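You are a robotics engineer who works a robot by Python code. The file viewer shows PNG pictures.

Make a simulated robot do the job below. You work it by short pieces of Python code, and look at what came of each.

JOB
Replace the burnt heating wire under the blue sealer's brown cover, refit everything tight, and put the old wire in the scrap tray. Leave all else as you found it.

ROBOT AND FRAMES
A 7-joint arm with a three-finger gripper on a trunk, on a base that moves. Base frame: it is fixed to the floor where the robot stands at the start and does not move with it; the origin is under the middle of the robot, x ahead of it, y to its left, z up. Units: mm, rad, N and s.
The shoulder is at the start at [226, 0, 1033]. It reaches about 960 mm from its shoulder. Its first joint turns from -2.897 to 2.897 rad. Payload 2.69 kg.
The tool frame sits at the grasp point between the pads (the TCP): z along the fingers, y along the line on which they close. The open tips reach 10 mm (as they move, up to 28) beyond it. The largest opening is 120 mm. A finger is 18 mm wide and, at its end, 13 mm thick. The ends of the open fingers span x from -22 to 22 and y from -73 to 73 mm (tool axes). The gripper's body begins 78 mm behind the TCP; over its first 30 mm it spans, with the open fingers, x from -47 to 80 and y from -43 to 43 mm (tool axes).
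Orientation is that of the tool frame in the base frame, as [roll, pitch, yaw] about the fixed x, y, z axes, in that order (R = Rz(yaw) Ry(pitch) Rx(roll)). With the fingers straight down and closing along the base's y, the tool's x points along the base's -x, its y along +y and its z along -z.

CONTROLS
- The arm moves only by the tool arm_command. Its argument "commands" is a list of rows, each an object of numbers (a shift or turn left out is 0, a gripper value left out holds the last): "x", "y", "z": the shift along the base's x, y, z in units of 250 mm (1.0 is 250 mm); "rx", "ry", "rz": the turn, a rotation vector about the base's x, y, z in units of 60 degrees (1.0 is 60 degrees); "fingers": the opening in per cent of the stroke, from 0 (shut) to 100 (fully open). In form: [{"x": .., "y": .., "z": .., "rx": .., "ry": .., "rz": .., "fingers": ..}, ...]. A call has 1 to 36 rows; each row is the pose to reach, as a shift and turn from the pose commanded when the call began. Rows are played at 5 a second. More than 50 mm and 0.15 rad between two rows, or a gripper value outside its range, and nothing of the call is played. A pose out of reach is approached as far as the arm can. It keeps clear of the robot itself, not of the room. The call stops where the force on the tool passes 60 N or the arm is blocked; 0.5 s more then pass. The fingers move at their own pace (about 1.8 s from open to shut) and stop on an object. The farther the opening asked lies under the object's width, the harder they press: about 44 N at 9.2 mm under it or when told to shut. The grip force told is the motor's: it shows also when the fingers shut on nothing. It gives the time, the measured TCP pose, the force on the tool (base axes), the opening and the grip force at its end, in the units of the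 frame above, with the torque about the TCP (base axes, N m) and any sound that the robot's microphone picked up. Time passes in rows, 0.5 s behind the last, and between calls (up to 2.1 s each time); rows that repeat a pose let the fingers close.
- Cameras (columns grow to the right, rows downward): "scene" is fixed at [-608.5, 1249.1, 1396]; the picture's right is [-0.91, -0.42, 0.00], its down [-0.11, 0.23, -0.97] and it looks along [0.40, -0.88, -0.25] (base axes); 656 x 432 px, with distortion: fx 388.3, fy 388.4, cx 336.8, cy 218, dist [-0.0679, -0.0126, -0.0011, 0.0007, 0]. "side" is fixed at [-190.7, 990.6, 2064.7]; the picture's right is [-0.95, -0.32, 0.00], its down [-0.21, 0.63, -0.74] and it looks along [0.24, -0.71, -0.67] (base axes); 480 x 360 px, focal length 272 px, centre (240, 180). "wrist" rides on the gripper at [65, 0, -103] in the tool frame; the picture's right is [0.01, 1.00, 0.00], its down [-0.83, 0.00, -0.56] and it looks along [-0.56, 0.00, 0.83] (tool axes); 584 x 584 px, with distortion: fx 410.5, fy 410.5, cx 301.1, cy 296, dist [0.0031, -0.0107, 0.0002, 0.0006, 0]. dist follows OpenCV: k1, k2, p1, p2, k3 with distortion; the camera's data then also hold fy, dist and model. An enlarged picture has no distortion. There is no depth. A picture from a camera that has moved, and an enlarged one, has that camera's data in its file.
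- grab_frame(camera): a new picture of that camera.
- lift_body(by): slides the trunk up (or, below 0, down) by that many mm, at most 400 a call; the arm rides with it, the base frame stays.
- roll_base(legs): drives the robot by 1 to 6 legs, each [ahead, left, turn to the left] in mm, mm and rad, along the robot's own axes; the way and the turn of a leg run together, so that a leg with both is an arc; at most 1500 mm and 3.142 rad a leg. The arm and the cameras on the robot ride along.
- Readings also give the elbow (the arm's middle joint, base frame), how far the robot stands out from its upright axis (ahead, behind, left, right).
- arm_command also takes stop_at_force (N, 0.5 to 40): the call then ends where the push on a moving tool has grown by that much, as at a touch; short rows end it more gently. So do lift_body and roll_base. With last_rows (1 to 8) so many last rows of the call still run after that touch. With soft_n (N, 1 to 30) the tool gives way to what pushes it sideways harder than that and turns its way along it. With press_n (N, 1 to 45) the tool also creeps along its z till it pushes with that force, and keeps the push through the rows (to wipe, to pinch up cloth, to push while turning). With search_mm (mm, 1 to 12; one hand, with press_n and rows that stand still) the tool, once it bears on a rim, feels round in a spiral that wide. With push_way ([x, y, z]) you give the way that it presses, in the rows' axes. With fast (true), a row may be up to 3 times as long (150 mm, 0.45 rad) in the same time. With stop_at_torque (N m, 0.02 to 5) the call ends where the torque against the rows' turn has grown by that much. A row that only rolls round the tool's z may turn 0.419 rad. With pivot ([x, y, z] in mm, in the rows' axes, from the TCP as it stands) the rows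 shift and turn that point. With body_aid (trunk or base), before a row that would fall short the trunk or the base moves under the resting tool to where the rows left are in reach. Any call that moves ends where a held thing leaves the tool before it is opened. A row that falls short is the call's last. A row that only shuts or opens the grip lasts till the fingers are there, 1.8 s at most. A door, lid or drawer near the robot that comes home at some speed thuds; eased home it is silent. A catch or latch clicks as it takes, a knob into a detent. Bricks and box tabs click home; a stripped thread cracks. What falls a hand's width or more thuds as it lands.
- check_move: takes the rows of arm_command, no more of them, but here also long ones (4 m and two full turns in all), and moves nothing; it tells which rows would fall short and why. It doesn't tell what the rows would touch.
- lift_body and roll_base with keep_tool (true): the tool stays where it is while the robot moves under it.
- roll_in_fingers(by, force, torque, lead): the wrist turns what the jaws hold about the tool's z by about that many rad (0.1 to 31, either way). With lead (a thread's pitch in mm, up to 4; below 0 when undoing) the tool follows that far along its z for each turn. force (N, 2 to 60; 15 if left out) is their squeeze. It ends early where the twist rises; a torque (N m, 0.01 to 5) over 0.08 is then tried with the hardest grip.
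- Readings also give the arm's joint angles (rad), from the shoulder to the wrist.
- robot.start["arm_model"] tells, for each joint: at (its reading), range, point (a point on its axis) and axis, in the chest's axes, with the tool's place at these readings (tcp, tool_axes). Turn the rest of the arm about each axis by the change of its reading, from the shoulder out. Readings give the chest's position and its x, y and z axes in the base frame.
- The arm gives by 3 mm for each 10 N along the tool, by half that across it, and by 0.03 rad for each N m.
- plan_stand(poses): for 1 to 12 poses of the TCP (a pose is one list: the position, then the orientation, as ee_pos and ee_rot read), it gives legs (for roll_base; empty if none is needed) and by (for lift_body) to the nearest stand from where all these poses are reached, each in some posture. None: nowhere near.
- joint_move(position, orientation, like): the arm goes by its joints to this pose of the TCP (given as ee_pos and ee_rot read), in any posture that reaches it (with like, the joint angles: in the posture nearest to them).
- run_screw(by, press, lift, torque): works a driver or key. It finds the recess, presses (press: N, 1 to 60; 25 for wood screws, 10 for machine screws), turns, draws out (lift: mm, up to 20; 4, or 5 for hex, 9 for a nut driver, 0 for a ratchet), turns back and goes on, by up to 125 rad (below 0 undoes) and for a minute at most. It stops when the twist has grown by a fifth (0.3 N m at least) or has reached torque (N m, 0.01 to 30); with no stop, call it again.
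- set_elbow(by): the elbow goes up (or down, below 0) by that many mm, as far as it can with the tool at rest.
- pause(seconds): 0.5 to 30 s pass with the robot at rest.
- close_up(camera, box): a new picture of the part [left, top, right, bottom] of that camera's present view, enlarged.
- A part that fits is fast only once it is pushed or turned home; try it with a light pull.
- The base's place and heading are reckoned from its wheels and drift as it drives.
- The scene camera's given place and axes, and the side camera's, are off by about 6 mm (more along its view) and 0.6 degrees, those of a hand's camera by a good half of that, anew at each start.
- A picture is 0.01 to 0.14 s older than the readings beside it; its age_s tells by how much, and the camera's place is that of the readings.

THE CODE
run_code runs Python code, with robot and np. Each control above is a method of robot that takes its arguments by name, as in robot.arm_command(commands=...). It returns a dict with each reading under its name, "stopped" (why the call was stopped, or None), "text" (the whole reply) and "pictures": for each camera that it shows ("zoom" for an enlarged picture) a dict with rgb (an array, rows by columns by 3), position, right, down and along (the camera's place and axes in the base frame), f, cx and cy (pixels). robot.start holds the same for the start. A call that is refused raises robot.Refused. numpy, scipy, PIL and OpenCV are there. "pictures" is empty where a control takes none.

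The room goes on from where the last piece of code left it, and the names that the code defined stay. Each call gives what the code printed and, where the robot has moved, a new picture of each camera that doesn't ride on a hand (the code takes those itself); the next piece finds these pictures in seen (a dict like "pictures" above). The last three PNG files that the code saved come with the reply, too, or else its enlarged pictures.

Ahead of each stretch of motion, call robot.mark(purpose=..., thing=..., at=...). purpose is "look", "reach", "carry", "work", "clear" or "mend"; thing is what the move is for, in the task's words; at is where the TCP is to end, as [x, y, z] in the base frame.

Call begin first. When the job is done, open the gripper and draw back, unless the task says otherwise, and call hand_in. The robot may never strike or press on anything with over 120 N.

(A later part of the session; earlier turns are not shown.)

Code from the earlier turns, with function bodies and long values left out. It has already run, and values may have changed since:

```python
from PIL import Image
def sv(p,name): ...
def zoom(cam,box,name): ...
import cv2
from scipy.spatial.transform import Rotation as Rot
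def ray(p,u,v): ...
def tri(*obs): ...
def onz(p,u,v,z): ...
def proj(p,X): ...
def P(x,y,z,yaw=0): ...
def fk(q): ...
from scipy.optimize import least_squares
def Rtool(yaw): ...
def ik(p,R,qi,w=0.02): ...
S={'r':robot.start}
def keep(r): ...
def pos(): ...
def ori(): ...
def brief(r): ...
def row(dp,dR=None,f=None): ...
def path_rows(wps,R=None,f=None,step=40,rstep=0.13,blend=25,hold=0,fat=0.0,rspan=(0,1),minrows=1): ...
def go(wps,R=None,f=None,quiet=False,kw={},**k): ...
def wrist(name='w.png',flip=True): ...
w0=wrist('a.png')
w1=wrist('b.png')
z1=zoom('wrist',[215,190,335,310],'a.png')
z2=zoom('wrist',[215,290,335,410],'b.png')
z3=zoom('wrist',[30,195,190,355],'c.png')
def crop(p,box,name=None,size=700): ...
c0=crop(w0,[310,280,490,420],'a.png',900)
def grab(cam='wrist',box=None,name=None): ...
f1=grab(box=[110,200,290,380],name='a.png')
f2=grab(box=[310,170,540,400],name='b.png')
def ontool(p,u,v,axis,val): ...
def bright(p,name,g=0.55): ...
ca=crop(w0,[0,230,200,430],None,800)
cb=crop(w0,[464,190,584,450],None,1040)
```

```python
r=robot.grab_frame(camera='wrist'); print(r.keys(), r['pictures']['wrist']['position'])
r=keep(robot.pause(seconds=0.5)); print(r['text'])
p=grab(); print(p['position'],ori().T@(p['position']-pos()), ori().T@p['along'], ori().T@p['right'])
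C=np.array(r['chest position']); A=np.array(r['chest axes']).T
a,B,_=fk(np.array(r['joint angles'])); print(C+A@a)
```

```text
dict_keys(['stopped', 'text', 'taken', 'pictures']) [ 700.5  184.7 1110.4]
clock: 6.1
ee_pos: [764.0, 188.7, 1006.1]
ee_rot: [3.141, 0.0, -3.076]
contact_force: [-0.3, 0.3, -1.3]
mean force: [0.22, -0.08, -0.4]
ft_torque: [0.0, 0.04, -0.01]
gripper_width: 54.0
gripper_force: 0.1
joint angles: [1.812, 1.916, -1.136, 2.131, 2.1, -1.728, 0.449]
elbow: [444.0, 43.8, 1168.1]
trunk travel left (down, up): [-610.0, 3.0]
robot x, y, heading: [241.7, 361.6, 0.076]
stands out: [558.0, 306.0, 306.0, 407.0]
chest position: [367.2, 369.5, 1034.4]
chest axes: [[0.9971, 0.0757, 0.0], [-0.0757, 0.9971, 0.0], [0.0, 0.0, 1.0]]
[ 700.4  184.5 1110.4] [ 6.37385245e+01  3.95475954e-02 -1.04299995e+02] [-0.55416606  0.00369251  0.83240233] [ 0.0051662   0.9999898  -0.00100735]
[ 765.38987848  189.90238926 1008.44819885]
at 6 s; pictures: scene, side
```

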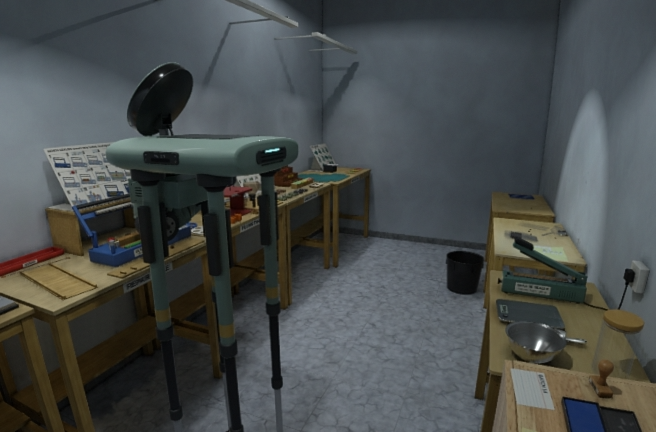

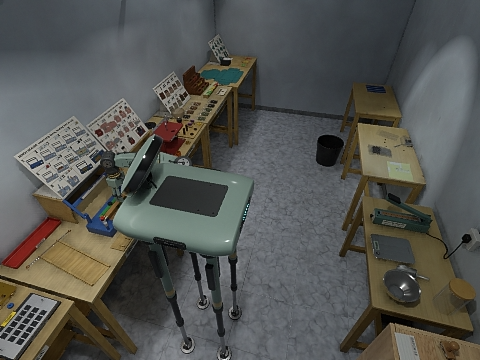

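```python
def nrm(p,u,v):
    f=p['f']; fy=p.get('fy',f)
    if p.get('dist') is not None:
        K=np.array([[f,0,p['cx']],[0,fy,p['cy']],[0,0,1.]])
        return cv2.undistortPoints(np.array([[[u,v]]],float),K,np.array(p['dist'],float))[0,0]
    return np.array([(u-p['cx'])/f,(v-p['cy'])/fy])
al=np.array([-0.5556,0.003,0.8315]); al/=np.linalg.norm(al); ri=np.array([0.004,1,-0.001]); ri-=al*(ri@al); ri/=np.linalg.norm(ri)
RC0=np.c_[ri,np.cross(al,ri),al]; PC0=np.array([65.,0,-103])
FO=[(0,ca,347,80,-1,0,1),(0,ca,411,280,-1,0,-1),(0,cb,192,64,1,1,1),(0,cb,127,292,1,1,-1),(0,cb,97,383,1,-1,1),(0,cb,44,565,1,-1,-1),
    (1,f1,325,80,-1,0,1),(1,f1,346,232,-1,0,-1),(1,f2,181,41,1,1,1),(1,f2,167,170,1,1,-1),(1,f2,160,227,1,-1,1),(1,f2,149,333,1,-1,-1)]
FO=[(k,nrm(p,u,v),s,c,e) for k,p,u,v,s,c,e in FO]
def fres(x):
    Rc=RC0@Rot.from_rotvec(x[3:6]).as_matrix(); pc=PC0+x[:3]
    zt=x[6:8]; hw=x[8]; cc=x[9]; dy=x[10]
    out=[]
    for k,n,s,c,e in FO:
        X=np.array([c*cc+e*hw,s*([60.2,27][k]+dy),zt[k]]); q=Rc.T@(X-pc); out+=list((q[:2]/q[2]-n)*410/0.7)
    return np.r_[out,x[:3]/2.5,x[3:6]/0.005,(zt[0]-10)/1,(hw-8.5)/.7,(cc-13)/.5,dy/0.7]
s=least_squares(fres,np.r_[np.zeros(6),10,20,8.5,13,0]); print(s.x.round(4)); print(s.fun.round(1)); print(np.sqrt(np.diag(np.linalg.inv(s.jac.T@s.jac))).round(4))
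CAL=s.x[:6].copy()
```

```text
[-7.81800e-01  1.87970e+00  4.18660e+00  1.70000e-03  8.00000e-04
  5.80000e-03  9.33010e+00  2.68243e+01  8.87230e+00  1.30415e+01
  4.74600e-01]
[ 0.1 -0.2  0.3 -0.2  0.2  0.7 -0.5 -0.4  0.3  0.7  0.2 -0.5  0.1  0.2
 -0.4 -0.2 -0.  -0.9 -0.3  0.6  0.2 -0.2 -0.2  0.3 -0.3  0.8  1.7  0.3
  0.2  1.2 -0.7  0.5  0.1  0.7]
[0.5157 0.629  1.0457 0.0044 0.0041 0.0014 0.9317 1.0137 0.0808 0.1027
 0.2056]
at 6 s; pictures: none, as the robot has not moved
```

```python
def cal(p,c=None):
    c=CAL if c is None else c
    if 'raw' in p: p=p['raw']
    Rg=np.c_[p['right'],p['down'],p['along']]; U,_,Vt=np.linalg.svd(Rg); Rg=U@Vt
    Rt=Rg@RC0.T; t=np.array(p['position'])-Rt@PC0
    q=dict(p); q['raw']=p; Rc=Rt@RC0@Rot.from_rotvec(c[3:6]).as_matrix()
    q['position']=t+Rt@(PC0+c[:3]); q['right'],q['down'],q['along']=Rc.T; q['tcp']=t; q['R']=Rt
    return q
def grab(cam='wrist',box=None,name=None,g=None):
    r=robot.grab_frame(camera=cam) if box is None else robot.close_up(camera=cam,box=[int(b) for b in box])
    p=r['pictures'][cam if box is None else 'zoom']; p['ee']=pos(); p['gw']=S['r']['gripper_width']
    if name: bright(p,name,g or 1)
    return cal(p) if cam=='wrist' else p
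C0,Z1,Z2,Z3,W1,W0,F1=[cal(p) for p in (c0,z1,z2,z3,w1,w0,f1)]
print('blackB',tri((C0,792,585),(Z2,290,313)))
print('redR',tri((C0,136,493),(Z3,137,469)))
print('pinFR',tri((C0,414,130),(Z3,406,128)))
print('ring',tri((W0,372,205),(W1,123,103)))
print('hump bottom',tri((C0,267,263),(Z3,354,273)))
print('hump top',tri((C0,286,367),(Z3,299,354)))
print('flange corner',tri((C0,290,43),(Z3,294,47)))
print('strip inner corner',tri((C0,290,170),(Z3,322,171)))
bright(Z3,'a.png',.6); bright(C0,'b.png',.6)
```

```text
blackB (array([903.3, 181.9, 878.3]), [0.7, 0.7])
redR (array([864.3,  53.5, 902.7]), [0.8, 0.8])
pinFR (array([814. ,  95.3, 868.5]), [0.9, 0.9])
ring (array([750.5,  75.8, 814.4]), [0.8, 0.8])
hump bottom (array([848.8,  77.9, 860.5]), [0.6, 0.6])
hump top (array([849.5,  77.6, 887.3]), [0.8, 0.8])
flange corner (array([804.3,  74.7, 859.4]), [0.8, 0.8])
strip inner corner (array([825.6,  77.6, 864.7]), [0.5, 0.5])
at 6 s; pictures: a.png, b.png
```

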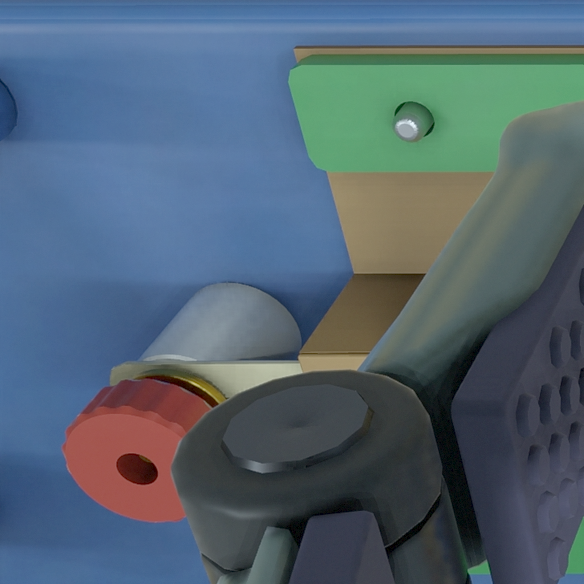

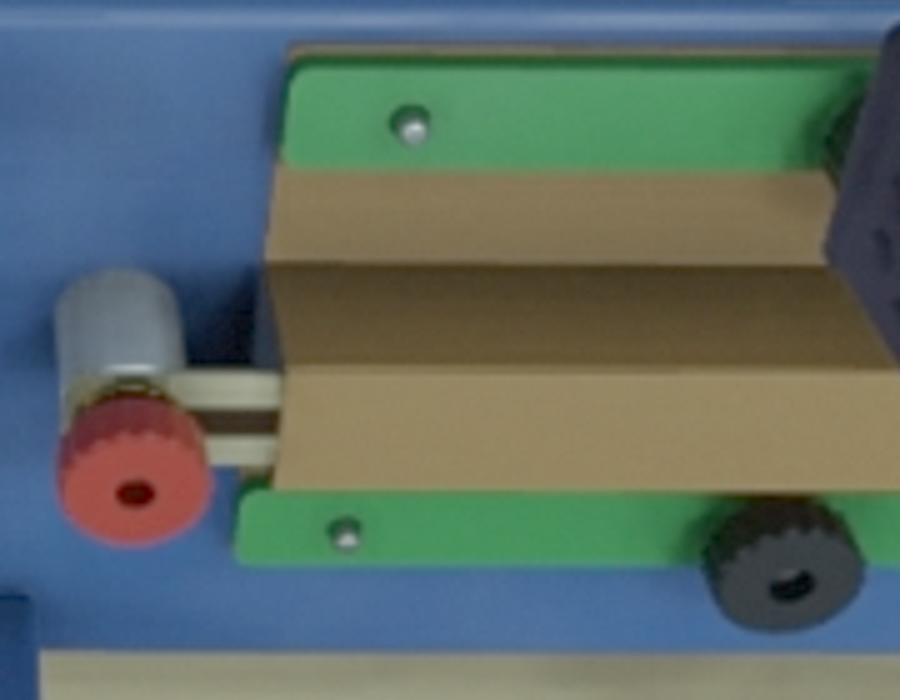

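```python
print(onz(Z1,264,224,876),onz(Z2,290,313,876))
LOG=[]
CMD={'p':np.array([765,190,1010.]),'R':Rtool(0.068)}
def fkpos(r=None):
    r=r or S['r']; C=np.array(r['chest position']); A=np.array(r['chest axes']).T
    a,B,_=fk(np.array(r['joint angles'])); return C+A@a
def yawof(R): return float(np.arctan2(-R[1,0],-R[0,0]))
def status():
    p=grab(); print('ee',pos(),'cam',p['tcp'].round(1),'fk',fkpos().round(1),'yaw',round(yawof(ori()),3),round(yawof(p['R']),3),'tilt',p['R'][:2,2].round(4)); LOG.append((pos(),p['tcp'],fkpos())); return p
robot.mark(purpose='reach',thing='front black nut',at=[809,175,894])
p0=pos(); tgt=np.array([809,175,925.]); print('shift',tgt-p0)
r=go([[803,177,965],tgt],Rtool(-0.15),f=35,hold=1)
w2=status(); bright(w2,'a.png',.7)
z4=grab(box=[220,170,380,330],name='b.png',g=.6)
```

```text
[810.5 175.5 876. ] [906.4 181.7 876. ]
shift [ 45.  -13.7 -81.1]
{'ee_pos': [811.8, 176.8, 929.7], 'ee_rot': [3.14, -0.004, 2.994], 'contact_force': [0.1, 1.0, 0.5], 'ft_torque': [-0.03, 0.01, 0.0], 'gripper_width': 42.2, 'gripper_force': 0.0, 'joint angles': [1.712, 1.878, -1.368, 2.098, 1.941, -1.585, 0.642], 'elbow': [478.0, 32.4, 1147.4]} stopped: None
  > joints allow a turn about the tool's z of: [0.524, -3.665]
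ee [811.8 176.8 929.7] cam [810.7 177.1 929.6] fk [810.3 177.5 929.8] yaw -0.148 -0.147 tilt [-0.003   0.0019]
at 7 s; pictures: scene, side, a.png, b.png
```

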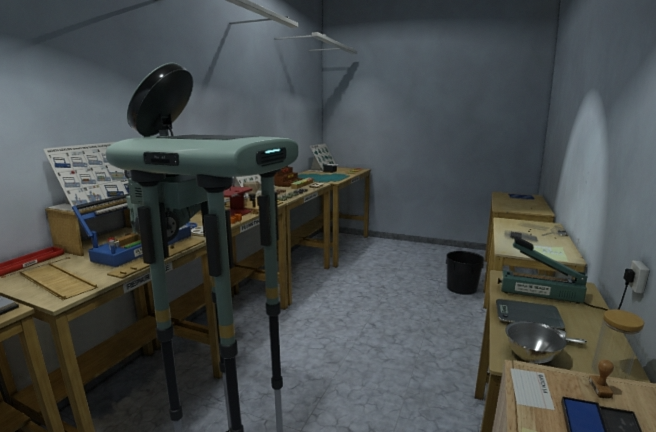

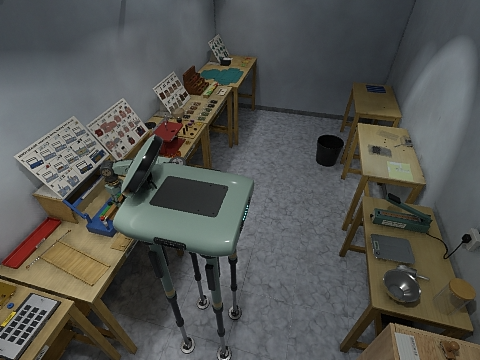

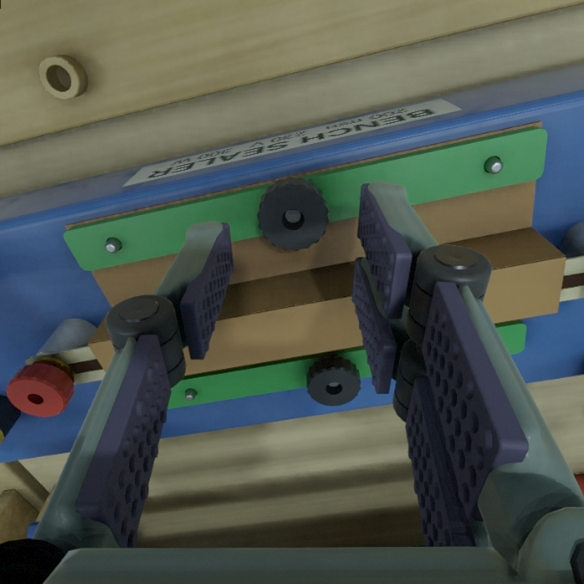

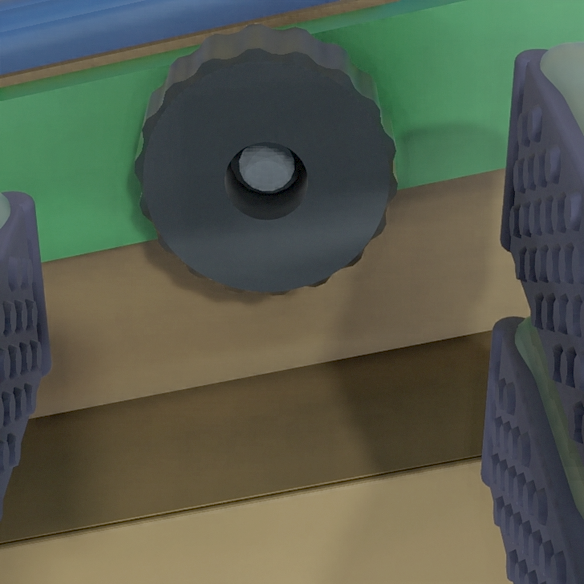

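```python
z5=grab(box=[0,210,220,430],name='a.png',g=.6)
z6=grab(box=[424,110,584,270],name='b.png',g=.6)
z7=grab(box=[280,330,390,440],name='c.png',g=.6)
print('F',tri((Z1,264,224),(z4,266,182)), 'stud', tri((Z1,266,214),(z4,267,168)))
for yw in (-1.2,-0.8,1.2,1.6):
    print(yw,robot.check_move(commands=path_rows([pos()+[0,0,-35]],Rtool(yw)))['text'])
```

```text
F (array([818.8, 174.8, 858.3]), [0.2, 0.2]) stud (array([816.1, 175.3, 860.9]), [0.3, 0.3])
-1.2 every row is in reach
-0.8 every row is in reach
1.2 every row is in reach
1.6 every row is in reach
at 7 s; pictures: scene, side, a.png, b.png, c.png
```

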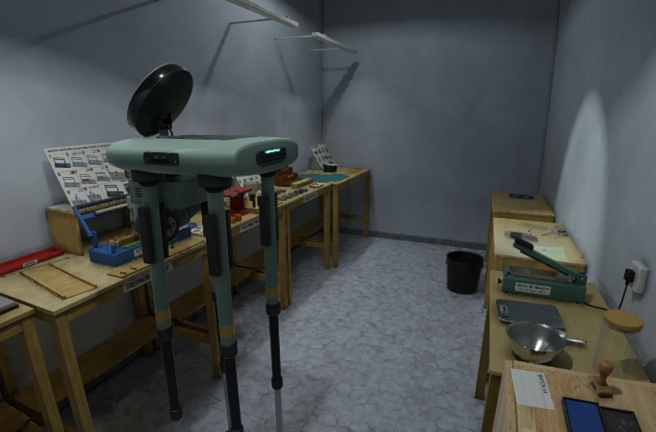

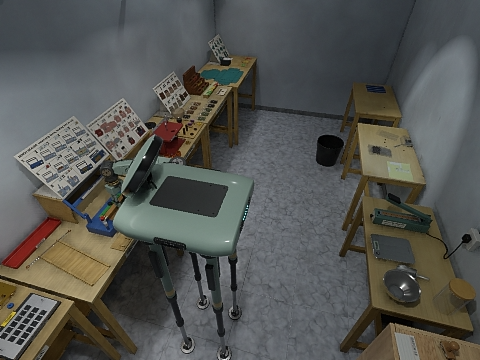

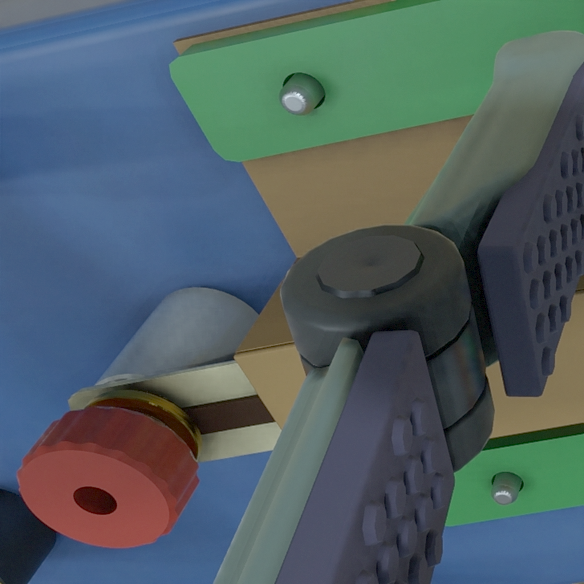

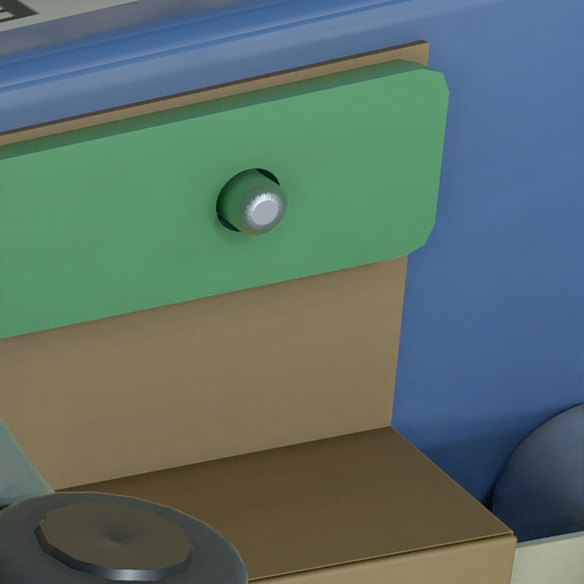

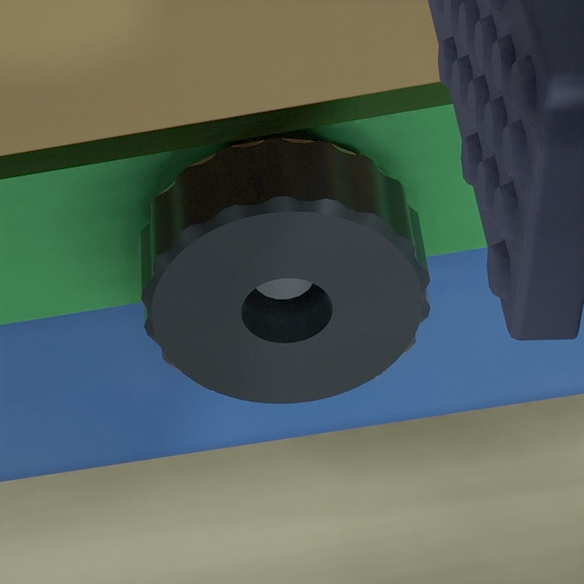

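```python
OBS=[] # view, name, normalized coords
VIEWS={}
def addobs(view,name,p,u,v,sig=0.6):
    raw=p.get('raw',p); VIEWS.setdefault(view,raw); OBS.append((view,name,nrm(raw,u,v),sig))
for n,p,u,v in [('bB',c0,792,585),('rR',c0,136,493),('pFR',c0,414,130),('pBR',c0,346,538),('ring',w0,372,205),('hbR',c0,267,263),('htR',c0,286,367),('flR',c0,290,43)]: addobs(0,n,p,u,v,0.8)
for n,p,u,v in [('bB',z2,290,313),('bF',z1,264,224),('rR',z3,137,469),('pFR',z3,406,128),('ring',w1,123,103),('hbR',z3,354,273),('htR',z3,299,354),('flR',z3,294,47),('pBL',f2,181,441)]: addobs(1,n,p,u,v,0.5 if n not in('ring','pBL') else 1.5)
for n,p,u,v in [('bB',z7,287,310),('bF',z4,266,182),('rR',z5,94,500),('pFR',z5,296,101),('pBR',z5,505,494),('htR',z5,235,354),('flR',z5,174,41),('pFL',z6,263,211),('flL',z6,428,41),('hbL',z6,391,427),('htL',z6,515,536),('ring',w2,60,77)]: addobs(2,n,p,u,v,0.5 if n!='ring' else 1.5)
# sealer frame: a = to the back, b = to the left
G0=dict(x=857,y=178,th=0.068,na=47,zb=876,rb=123,zr=903,pb=80,zp=868,ha=13,hb=100,zh=887,zf=859.5,fa=58,gx=750,gy=76,gz=814)
def model(g):
    c,s_=np.cos(g['th']),np.sin(g['th'])
    def w(a,b,z): return np.array([g['x']+c*a-s_*b,g['y']+s_*a+c*b,z])
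    M={'bF':w(-g['na'],0,g['zb']),'bB':w(g['na'],0,g['zb']),'rR':w(0,-g['rb'],g['zr']),'rL':w(0,g['rb'],g['zr']),'ring':np.array([g['gx'],g['gy'],g['gz']])}
    for n,sb in (('R',-1),('L',1)):
        M['pF'+n]=w(-g['na'],sb*g['pb'],g['zp']); M['pB'+n]=w(g['na'],sb*g['pb'],g['zp'])
        M['hb'+n]=w(-g['ha'],sb*g['hb'],g['zf']); M['ht'+n]=w(-g['ha'],sb*g['hb'],g['zh']); M['fl'+n]=w(-g['fa'],sb*g['hb'],g['zf']-0.5)
    return M
def BA(show=True):
    global G,CAL,DV
    keys=list(G0); vs=list(VIEWS); base={}
    for v in vs:
        q=cal(VIEWS[v],np.zeros(6)); base[v]=(q['tcp'],q['R'])
    def res(x):
        g=dict(zip(keys,x[11:11+len(keys)])); M=model(g); dv=x[11+len(keys):].reshape(-1,6)
        out=[fres(x[:11])]
        Rc0=RC0@Rot.from_rotvec(x[3:6]).as_matrix(); cam={}
        for i,v in enumerate(vs):
            t,R=base[v]; R=Rot.from_rotvec(dv[i,3:]).as_matrix()@R; cam[v]=(t+dv[i,:3]+R@(PC0+x[:3]),R@Rc0)
        for v,n,m,sg in OBS:
            pc,Rc=cam[v]; q=Rc.T@(M[n]-pc); out.append((q[:2]/q[2]-m)*410/sg)
        out+= [dv[:,:3].ravel()/0.8,dv[:,3:].ravel()/0.002,(x[11:11+len(keys)]-np.array([G0[k] for k in keys]))/30]
        return np.concatenate(out)
    x0=np.r_[CAL,9.3,26.8,8.87,13,0.4,[G0[k] for k in keys],np.zeros(6*len(vs))]
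    s=least_squares(res,x0,x_scale='jac'); sd=np.sqrt(np.diag(np.linalg.inv(s.jac.T@s.jac)))
    G=dict(zip(keys,s.x[11:11+len(keys)])); CAL=s.x[:6].copy(); DV=dict(zip(vs,s.x[11+len(keys):].reshape(-1,6)))
    if show:
        print('cal',s.x[:11].round(4)); print({k:(round(float(G[k]),3 if k=='th' else 1),round(float(sd[11+i]),1)) for i,k in enumerate(keys)})
        for v in vs: print(v,DV[v].round(4))
        rr=s.fun[34:34+2*len(OBS)].reshape(-1,2); print([(o[0],o[1],x.round(1).tolist()) for o,x in zip(OBS,rr) if np.abs(x).max()>1.5])
    return model(G)
M=BA(); print({k:v.round(1).tolist() for k,v in M.items()})
```

```text
cal [-3.99800e-01  1.78310e+00  4.50100e+00 -2.30000e-03  1.40000e-03
  6.10000e-03  9.28980e+00  2.66340e+01  8.87510e+00  1.30463e+01
  4.18300e-01]
{'x': (856.9, 1.1), 'y': (179.3, 0.6), 'th': (0.066, 0.0), 'na': (47.3, 0.3), 'zb': (879.1, 1.6), 'rb': (126.0, 0.8), 'zr': (903.1, 1.5), 'pb': (80.5, 0.5), 'zp': (868.6, 1.7), 'ha': (13.5, 0.4), 'hb': (100.4, 0.6), 'zh': (888.1, 1.5), 'zf': (860.3, 1.6), 'fa': (58.5, 0.5), 'gx': (751.4, 0.9), 'gy': (76.3, 0.8), 'gz': (814.7, 2.0)}
0 [ 4.594e-01  7.000e-04  4.113e-01  2.000e-04 -9.000e-04 -0.000e+00]
1 [-1.404e-01  4.280e-01  3.300e-02  8.000e-04  3.000e-04 -6.000e-04]
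2 [-3.200e-01 -4.299e-01 -4.489e-01 -5.000e-04 -0.000e+00  2.000e-04]
[]
{'bF': [809.7, 176.2, 879.1], 'bB': [904.1, 182.4, 879.1], 'rR': [865.3, 53.6, 903.1], 'rL': [848.6, 305.0, 903.1], 'ring': [751.4, 76.3, 814.7], 'pFR': [815.1, 95.8, 868.6], 'pBR': [909.5, 102.1, 868.6], 'hbR': [850.1, 78.2, 860.3], 'htR': [850.1, 78.2, 888.1], 'flR': [805.3, 75.2, 859.8], 'pFL': [804.4, 256.5, 868.6], 'pBL': [898.8, 262.8, 868.6], 'hbL': [836.8, 278.6, 860.3], 'htL': [836.8, 278.6, 888.1], 'flL': [791.9, 275.6, 859.8]}
at 7 s; pictures: none, as the robot has not moved
```

```python
EST={'p':w2['tcp'].copy(),'R':w2['R'].copy()}
def sync(w=1.0):
    p=grab(); EST['p']=EST['p']+w*(p['tcp']-EST['p'])
    EST['R']=Rot.from_rotvec(w*Rot.from_matrix(p['R']@EST['R'].T).as_rotvec()).as_matrix()@EST['R']
    LOG.append((np.array(S['r']['ee_pos']),p['tcp'],fkpos())); return p
def pos(): return EST['p'].copy()
def ori(): return EST['R'].copy()
def brief(r):
    g=lambda k,n=2: np.round(r[k],n).tolist() if k in r and r[k] is not None else None
    print('ee',g('ee_pos'),'cam',LOG[-1][1].round(1).tolist(),'est',pos().round(1).tolist(),'yaw',round(yawof(ori()),3),'tilt',ori()[:2,2].round(3).tolist(),'F',g('contact_force',1),'T',g('ft_torque'),'w',g('gripper_width'),'gf',g('gripper_force'),'elb',g('elbow',0),'t',g('clock'),'stop',r['stopped'])
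    for l in r['text'].split('\n'):
        if not any(l.startswith(k) for k in ('clock','ee_pos','ee_rot','contact_force','ft_torque','gripper_','joint angles','elbow','trunk travel','robot x','stands out','chest','joints allow')): print('  >',l)
def play(rows,quiet=False,**kw):
    r=keep(robot.arm_command(commands=rows,**kw)); l=rows[-1]
    if r['stopped'] is None and not any(k in kw for k in ('press_n','soft_n','search_mm','pivot')):
        EST['p']=EST['p']+250*np.array([l.get('x',0),l.get('y',0),l.get('z',0)])
        EST['R']=Rot.from_rotvec(np.pi/3*np.array([l.get('rx',0),l.get('ry',0),l.get('rz',0)])).as_matrix()@EST['R']
        sync(0.5)
    else: sync(1.0)
    if not quiet: brief(r)
    return r
def go(wps,R=None,f=None,quiet=False,kw={},**k): return play(path_rows(wps,R,f,**k),quiet,**kw)
def roll(**k):
    r=keep(robot.roll_in_fingers(**k)); sync(1.0); brief(r); return r
r=go([[809.7,176.2,895]],Rtool(-0.15),step=14)
wa=grab(name='a.png',g=.7)
robot.mark(purpose='work',thing='front black nut: unscrew',at=[809.7,176.2,896])
r=roll(by=-1.2,force=30,torque=1.0,lead=-1.5)
print(r['text'])
wb=grab(name='b.png',g=.7)
```

```text
ee [809.8, 175.9, 895.9] cam [811.0, 176.0, 895.4] est [810.3, 176.1, 895.2] yaw -0.152 tilt [0.002, -0.002] F [1.6, -0.5, 2.0] T [0.05, -0.05, -0.04] w 42.2 gf 0.0 elb [479.0, 31.0, 1138.0] t 8.4 stop None
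ee [809.8, 177.2, 895.1] cam [810.0, 178.9, 894.8] est [810.0, 178.9, 894.8] yaw 1.05 tilt [-0.0, 0.001] F [0.1, 0.0, -0.2] T [0.05, 0.0, -0.03] w 40.3 gf 0.1 elb [511.0, 18.0, 1005.0] t 15.1 stop None
  > mean force: [-0.39, -0.4, 0.35]
  > fingers rolled: -1.204
  > strokes: 2
clock: 15.1
ee_pos: [809.8, 177.2, 895.1]
ee_rot: [3.141, -0.001, -2.092]
contact_force: [0.1, 0.0, -0.2]
mean force: [-0.39, -0.4, 0.35]
ft_torque: [0.05, 0.0, -0.03]
gripper_width: 40.3
gripper_force: 0.1
joint angles: [1.618, 1.449, -1.23, 2.138, 1.651, -1.923, -0.461]
elbow: [510.6, 18.2, 1005.4]
trunk travel left (down, up): [-610.0, 3.0]
robot x, y, heading: [241.7, 361.6, 0.076]
stands out: [603.0, 306.0, 306.0, 427.0]
chest position: [366.2, 370.1, 1035.7]
chest axes: [[0.9971, 0.0757, 0.0], [-0.0757, 0.9971, 0.0], [0.0, 0.0, 1.0]]
fingers rolled: -1.204
strokes: 2
at 15 s; pictures: scene, side, a.png, b.png
```

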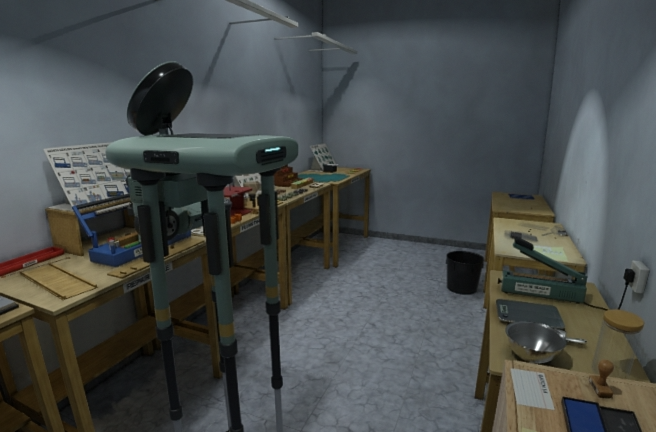

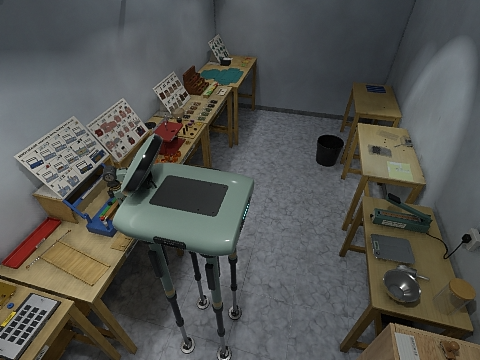

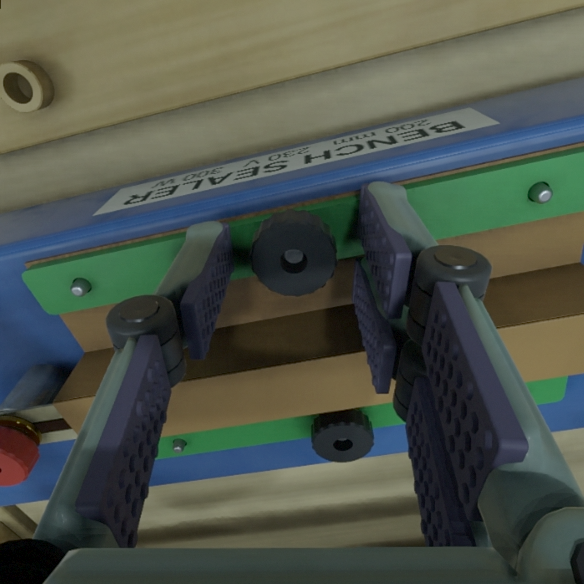

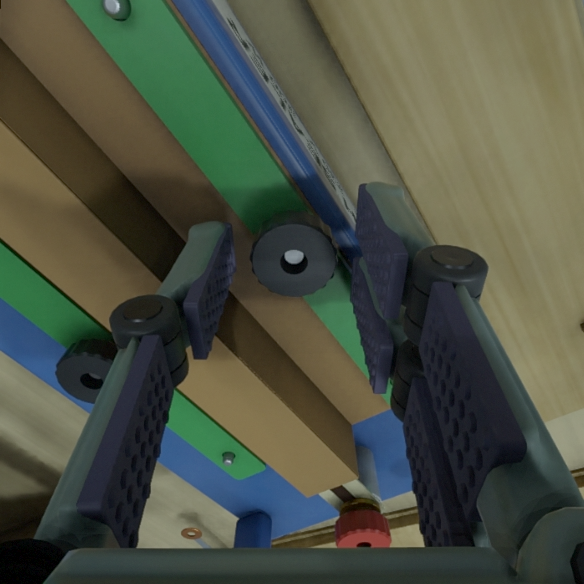

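```python
za_=grab(box=[240,200,350,310],name='a.png',g=.6)
F1=cal(f1)
for uv in [(187,115),(150,190),(110,250),(65,312)]: print([ontool(F1,*uv,0,x).tolist() for x in (0,4)])
r=go([[809.9,177,895.3]],Rtool(-0.15),rstep=0.3,f=33)
r=roll(by=-3.0,force=20,torque=1.0,lead=-1.5)
zb_=grab(box=[240,200,350,310],name='b.png',g=.6)
wb=grab(name='c.png',g=.7)
```

```text
[[0.0, -45.8, 37.3], [4.0, -42.9, 28.9]]
[[0.0, -45.0, 19.9], [4.0, -42.1, 12.6]]
[[0.0, -45.3, 8.3], [4.0, -42.4, 1.7]]
[[0.0, -46.0, -2.1], [4.0, -43.0, -8.1]]
ee [809.4, 174.0, 896.3] cam [809.8, 175.0, 895.3] est [809.8, 176.0, 895.3] yaw -0.151 tilt [-0.003, -0.002] F [-0.5, -0.6, 0.8] T [0.05, 0.0, -0.01] w 40.3 gf 0.1 elb [486.0, 21.0, 1094.0] t 16.6 stop None
ee [809.7, 176.5, 896.5] cam [808.7, 179.8, 896.6] est [808.7, 179.8, 896.6] yaw 2.848 tilt [-0.001, 0.003] F [0.8, -0.2, -0.1] T [0.03, -0.01, -0.02] w 39.1 gf 0.0 elb [508.0, 18.0, 1008.0] t 26.6 stop None
  > mean force: [-0.13, -0.02, -0.17]
  > fingers rolled: -3.002
  > strokes: 2
at 27 s; pictures: scene, side, a.png, b.png, c.png
```

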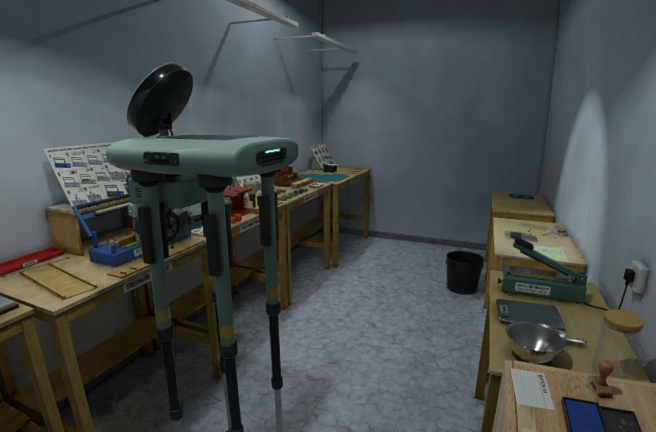

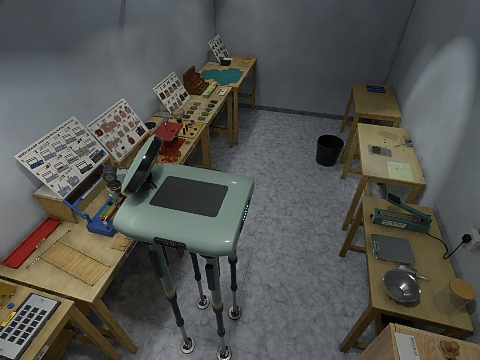

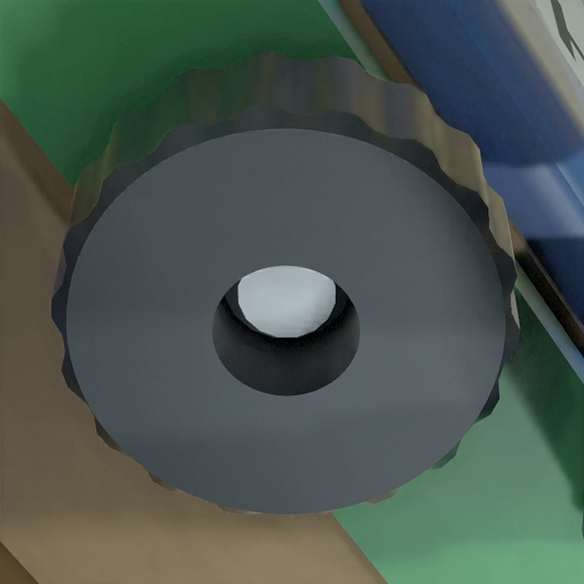

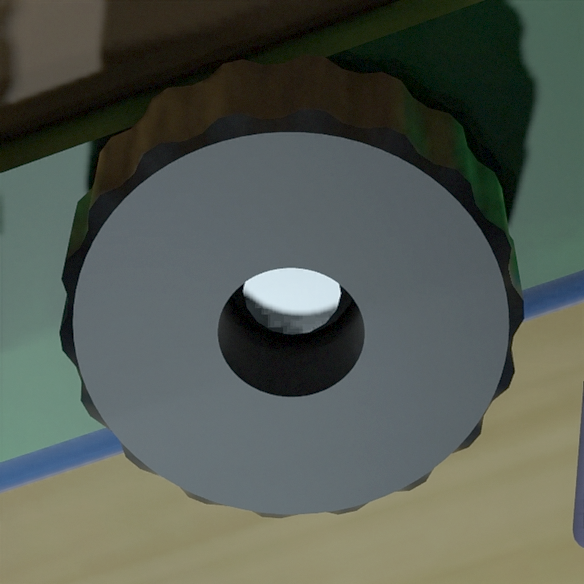

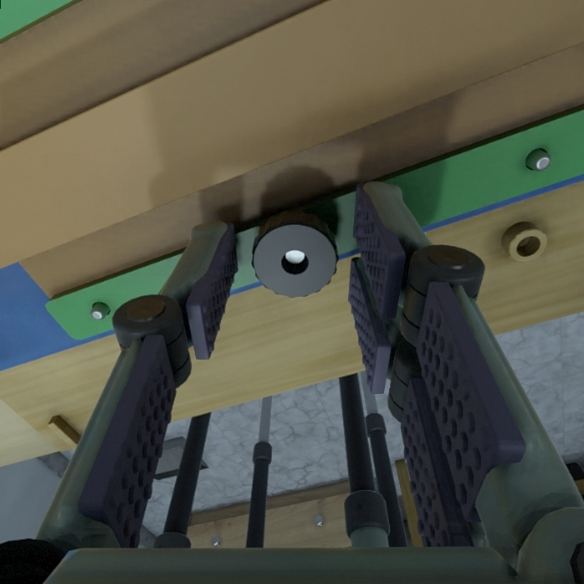

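```python
for a,b,c in LOG: print(a,(b-a).round(1),(c-a).round(1))
print(S['r']['joint angles'], S['r']['text'].split('\n')[-3:])
wb2=grab()
z8=grab(box=[480,110,584,280],name='a.png',g=.6)
z9=grab(box=[30,260,150,380],name='b.png',g=.6)
print(ontool(za_,286,330,2,16),ontool(zb_,291,332,2,16))
```

```text
[811.8 176.8 929.7] [-1.1  0.3 -0.1] [-1.5  0.7  0.1]
[809.8 175.9 895.9] [ 1.2  0.1 -0.5] [ 0.5  0.4 -1.4]
[809.8 177.2 895.1] [ 0.2  1.7 -0.3] [-0.6  0.8  0. ]
[809.4 174.  896.3] [ 0.4  1.  -1. ] [ 0.3  0.5 -0.3]
[809.7 176.5 896.5] [-1.   3.3  0.1] [-0.6  1.5 -0.4]
[1.621, 1.466, -1.227, 2.136, 1.67, -1.916, -2.258] ['chest axes: [[0.9971, 0.0757, 0.0], [-0.0757, 0.9971, 0.0], [0.0, 0.0, 1.0]]', 'fingers rolled: -3.002', 'strokes: 2']
[ 0.7  0.1 16. ] [ 0.6  0.4 16. ]
at 27 s; pictures: a.png, b.png
```

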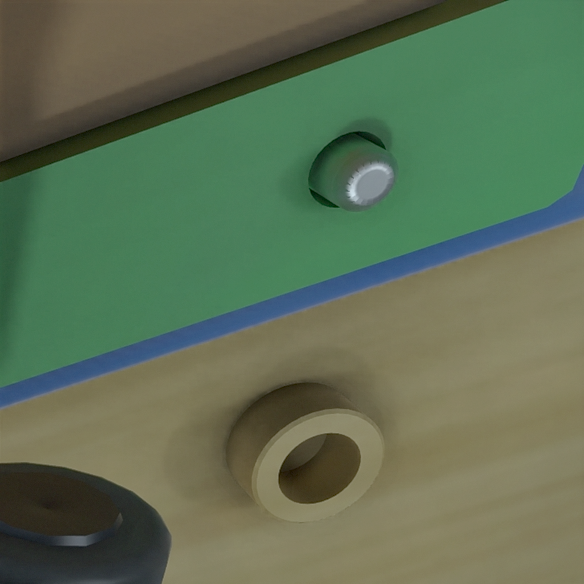

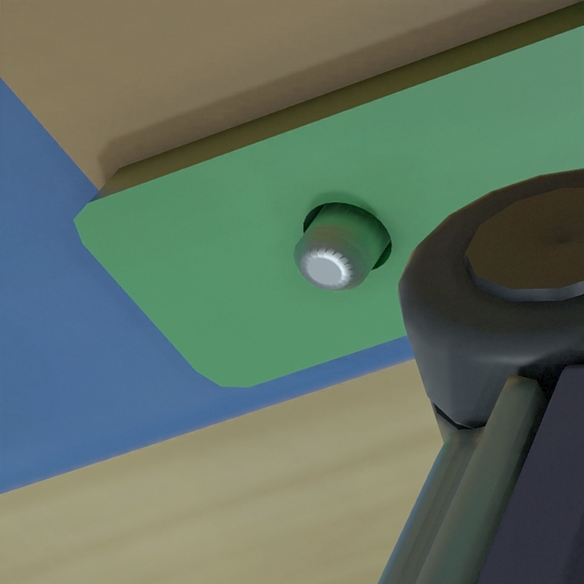

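```python
for n,p,u,v in [('pFR',z8,372,185),('ring',z8,320,467),('pFL',z9,326,269),('bF',zb_,291,330)]: addobs(4,n,p,u,v,0.5)
addobs(3,'bF',za_,286,330,0.5)
M=BA()
def sync(w=1.0):
    p=grab(); ee=np.array(S['r']['ee_pos']); f_=fkpos()
    m=(p['tcp']+ee+f_)/3 if np.linalg.norm(f_-(p['tcp']+ee)/2)<2.5 else (p['tcp']+ee)/2
    EST['p']=EST['p']+w*(m-EST['p'])
    Re=Rot.from_euler('xyz',S['r']['ee_rot']); Rm=Rot.from_matrix(np.array([p['R'],Re.as_matrix()])).mean().as_matrix()
    EST['R']=Rot.from_rotvec(w*Rot.from_matrix(Rm@EST['R'].T).as_rotvec()).as_matrix()@EST['R']
    LOG.append((ee,p['tcp'],f_)); return p
sync(1.0)
def swing(yaw,p,f=None,rstep=0.4,quiet=True):
    """pure roll about the vertical to this yaw (way not wrapped), drifting to p"""
    y0=yawof(ori()); d=yaw-y0
    while d>S.get('ymax',3.6): d-=2*np.pi
    if 'ycur' in S:
        y0=y0+2*np.pi*round((S['ycur']-y0)/(2*np.pi)); d=yaw-y0
    dp=np.array(p)-pos(); tilt=Rot.from_matrix(Rtool(yawof(ori()))@ori().T)
    n=int(np.ceil(abs(d)/rstep*1.15)); rows=[]
    t=np.arange(1,n+1)/n; s=0.75*t+0.25*(3*t*t-2*t**3)
    return d,dp,s
print(pos(),M['bF'])
def back(d,p,f,quiet=True):
    dp=np.array(p)-pos(); n=int(np.ceil(abs(d)/0.34)); t=np.arange(1,n+1)/n; s=0.7*t+0.3*(3*t*t-2*t**3)
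    return [row(dp*k,[0,0,d*k],f) for k in s]
rows=back(-3.0,pos(),28)
print(robot.check_move(commands=rows)['text'])
```

```text
cal [-2.88100e-01  1.63350e+00  4.32310e+00 -2.00000e-03  2.60000e-03
  6.20000e-03  9.32110e+00  2.67727e+01  8.89450e+00  1.30775e+01
  5.17800e-01]
{'x': (856.3, 0.6), 'y': (180.3, 0.5), 'th': (0.066, 0.0), 'na': (47.2, 0.2), 'zb': (880.0, 1.2), 'rb': (125.6, 0.6), 'zr': (904.0, 1.2), 'pb': (80.3, 0.4), 'zp': (869.8, 1.3), 'ha': (13.4, 0.4), 'hb': (100.3, 0.5), 'zh': (888.9, 1.3), 'zf': (861.2, 1.3), 'fa': (58.2, 0.4), 'gx': (751.0, 0.6), 'gy': (77.4, 0.6), 'gz': (816.2, 1.5)}
0 [ 5.527e-01  7.992e-01  5.619e-01  1.000e-03 -1.200e-03  7.000e-04]
1 [-1.7940e-01  1.1279e+00  2.3610e-01  1.1000e-03  2.0000e-04 -4.0000e-04]
2 [-5.030e-01  4.705e-01  1.500e-03 -6.000e-04 -0.000e+00 -1.000e-04]
4 [ 3.8700e-02 -2.0087e+00 -6.4740e-01 -1.0000e-04 -4.0000e-04  1.0000e-04]
3 [ 0.0907 -0.3917 -0.161  -0.     -0.      0.    ]
[]
[809.18163461 178.10536286 896.40717595] [809.2407008  177.21952179 880.03135105]
every row is in reach
at 27 s; pictures: scene, side
```

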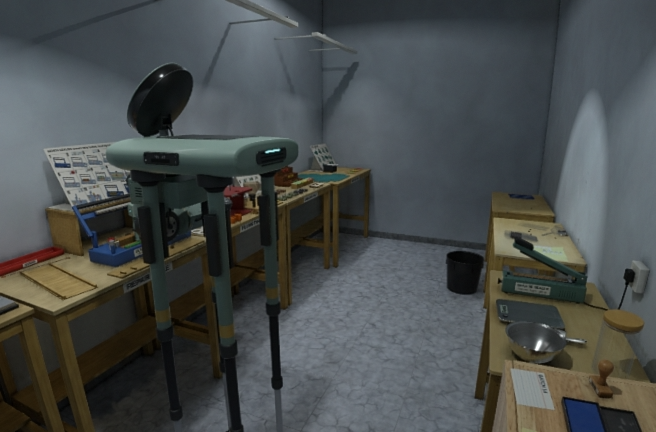

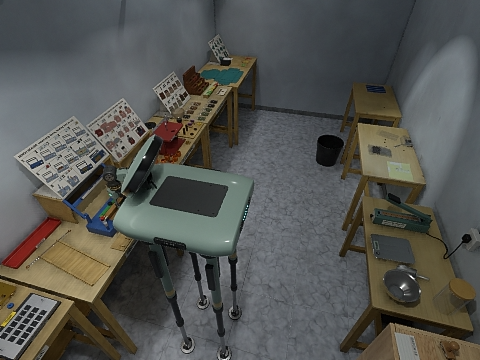

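```python
def unscrew(n,yaw0,span,f=28,force=15,lead=-1.0,torque=1.0):
    for i in range(n):
        d=(yaw0-yawof(ori())+0.5)%(-2*np.pi)-0.5 if span>0 else 0
        if abs(d)>0.1:
            r=play(back(d,pos(),f),quiet=True)
            if r['stopped']: brief(r); return r
        r=roll(by=-span,force=force,torque=torque,lead=lead)
        if r['stopped'] or r['gripper_force']>3 or abs(r.get('fingers rolled',-span)+span)>0.1: return r
    return r
r=unscrew(3,-0.12,3.14)
print(r.keys())
zb_=grab(box=[240,200,350,310],name='b.png',g=.6)
```

```text
ee [810.2, 176.1, 896.9] cam [809.0, 177.8, 897.2] est [809.7, 177.0, 897.1] yaw 3.002 tilt [0.002, 0.004] F [-0.2, -0.2, 0.0] T [0.01, -0.03, 0.0] w 39.3 gf 0.1 elb [521.0, 25.0, 972.0] t 44.3 stop None
  > mean force: [0.22, 0.11, -0.25]
  > fingers rolled: -3.142
  > strokes: 2
ee [807.8, 176.8, 897.5] cam [807.9, 178.3, 897.3] est [808.2, 177.7, 897.1] yaw 3.019 tilt [0.0, -0.002] F [0.1, -0.1, 1.0] T [-0.05, 0.05, 0.0] w 39.4 gf 0.0 elb [501.0, 14.0, 1027.0] t 56.6 stop None
  > mean force: [0.02, 0.14, 0.03]
  > fingers rolled: -3.142
  > strokes: 2
ee [809.8, 177.9, 897.8] cam [809.2, 177.8, 897.6] est [809.6, 177.7, 897.8] yaw 3.022 tilt [0.001, -0.001] F [-0.5, 0.3, -0.5] T [0.01, -0.01, 0.01] w 39.2 gf 0.0 elb [504.0, 17.0, 1033.0] t 69.1 stop None
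  > mean force: [0.17, -0.01, 0.13]
  > fingers rolled: -3.142
  > strokes: 2
dict_keys(['stopped', 'text', 'clock', 'ee_pos', 'ee_rot', 'contact_force', 'mean force', 'ft_torque', 'gripper_width', 'gripper_force', 'joint angles', 'elbow', 'trunk travel left (down, up)', 'robot x, y, heading', 'stands out', 'chest position', 'chest axes', 'fingers rolled', 'strokes', 'pictures'])
at 69 s; pictures: scene, side, b.png
```

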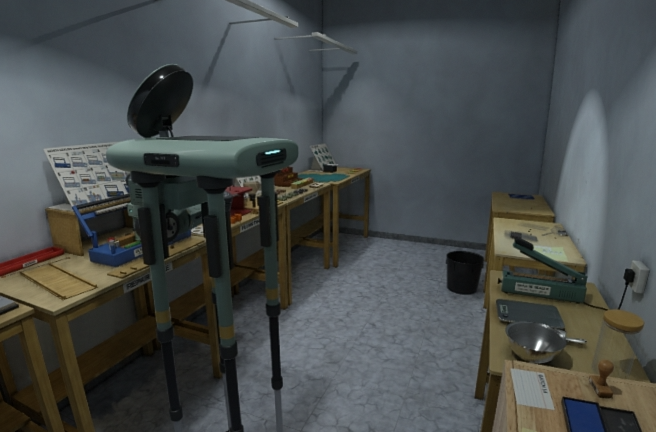

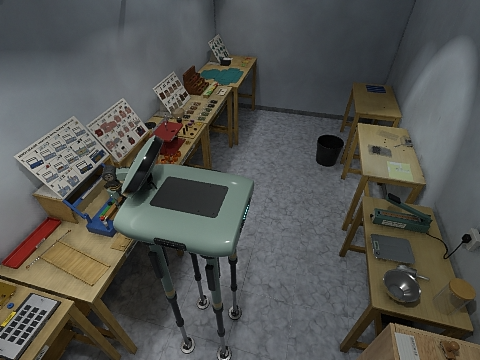

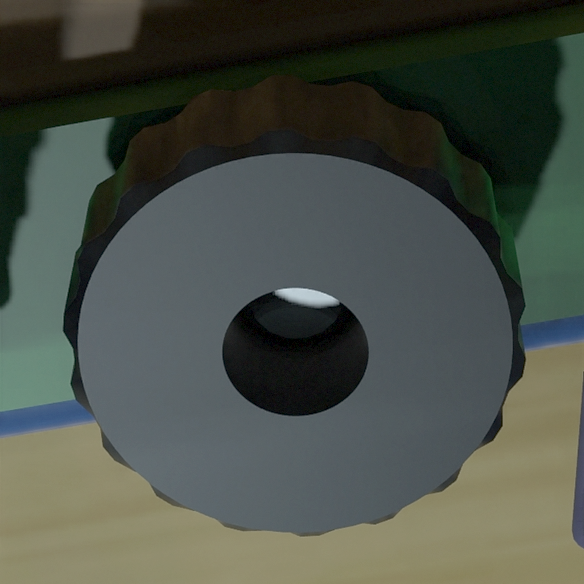

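```python
r=unscrew(4,-0.12,3.14,lead=-1.5)
zb_=grab(box=[240,200,350,310],name='b.png',g=.6)
wb=grab(name='c.png',g=.7)
```

```text
ee [808.4, 176.2, 898.8] cam [808.0, 177.2, 898.6] est [808.6, 177.1, 898.8] yaw 2.998 tilt [0.0, 0.0] F [0.4, -0.9, 0.5] T [-0.03, 0.01, -0.03] w 39.7 gf 0.1 elb [522.0, 26.0, 979.0] t 87.2 stop None
  > mean force: [-0.09, 0.0, -0.13]
  > fingers rolled: -3.142
  > strokes: 2
ee [809.9, 176.9, 899.6] cam [809.8, 178.0, 899.6] est [809.8, 177.6, 899.2] yaw 3.008 tilt [0.004, 0.005] F [-0.9, 0.0, 0.6] T [0.02, 0.01, 0.01] w 40.6 gf 0.0 elb [523.0, 21.0, 976.0] t 105.2 stop None
  > mean force: [0.01, 0.1, -0.1]
  > fingers rolled: -3.142
  > strokes: 2
ee [808.7, 175.7, 900.2] cam [808.2, 178.6, 899.4] est [808.4, 177.4, 899.9] yaw 3.023 tilt [-0.006, -0.006] F [-0.2, 0.2, -0.1] T [0.02, -0.02, -0.02] w 40.2 gf 0.1 elb [509.0, 15.0, 1022.0] t 117.7 stop None
  > mean force: [-0.09, 0.01, -0.17]
  > fingers rolled: -3.142
  > strokes: 2
ee [810.6, 174.7, 905.5] cam [810.1, 175.7, 904.8] est [810.7, 175.2, 905.5] yaw 3.006 tilt [0.005, 0.011] F [-0.1, 0.1, 0.0] T [-0.02, 0.02, -0.02] w 26.6 gf 44.1 elb [510.0, 20.0, 1006.0] t 134.0 stop it has come off its thread and is still held
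  > fingers rolled: -3.142
  > strokes: 2
  > stopped: it has come off its thread and is still held
at 134 s; pictures: scene, side, b.png, c.png
```

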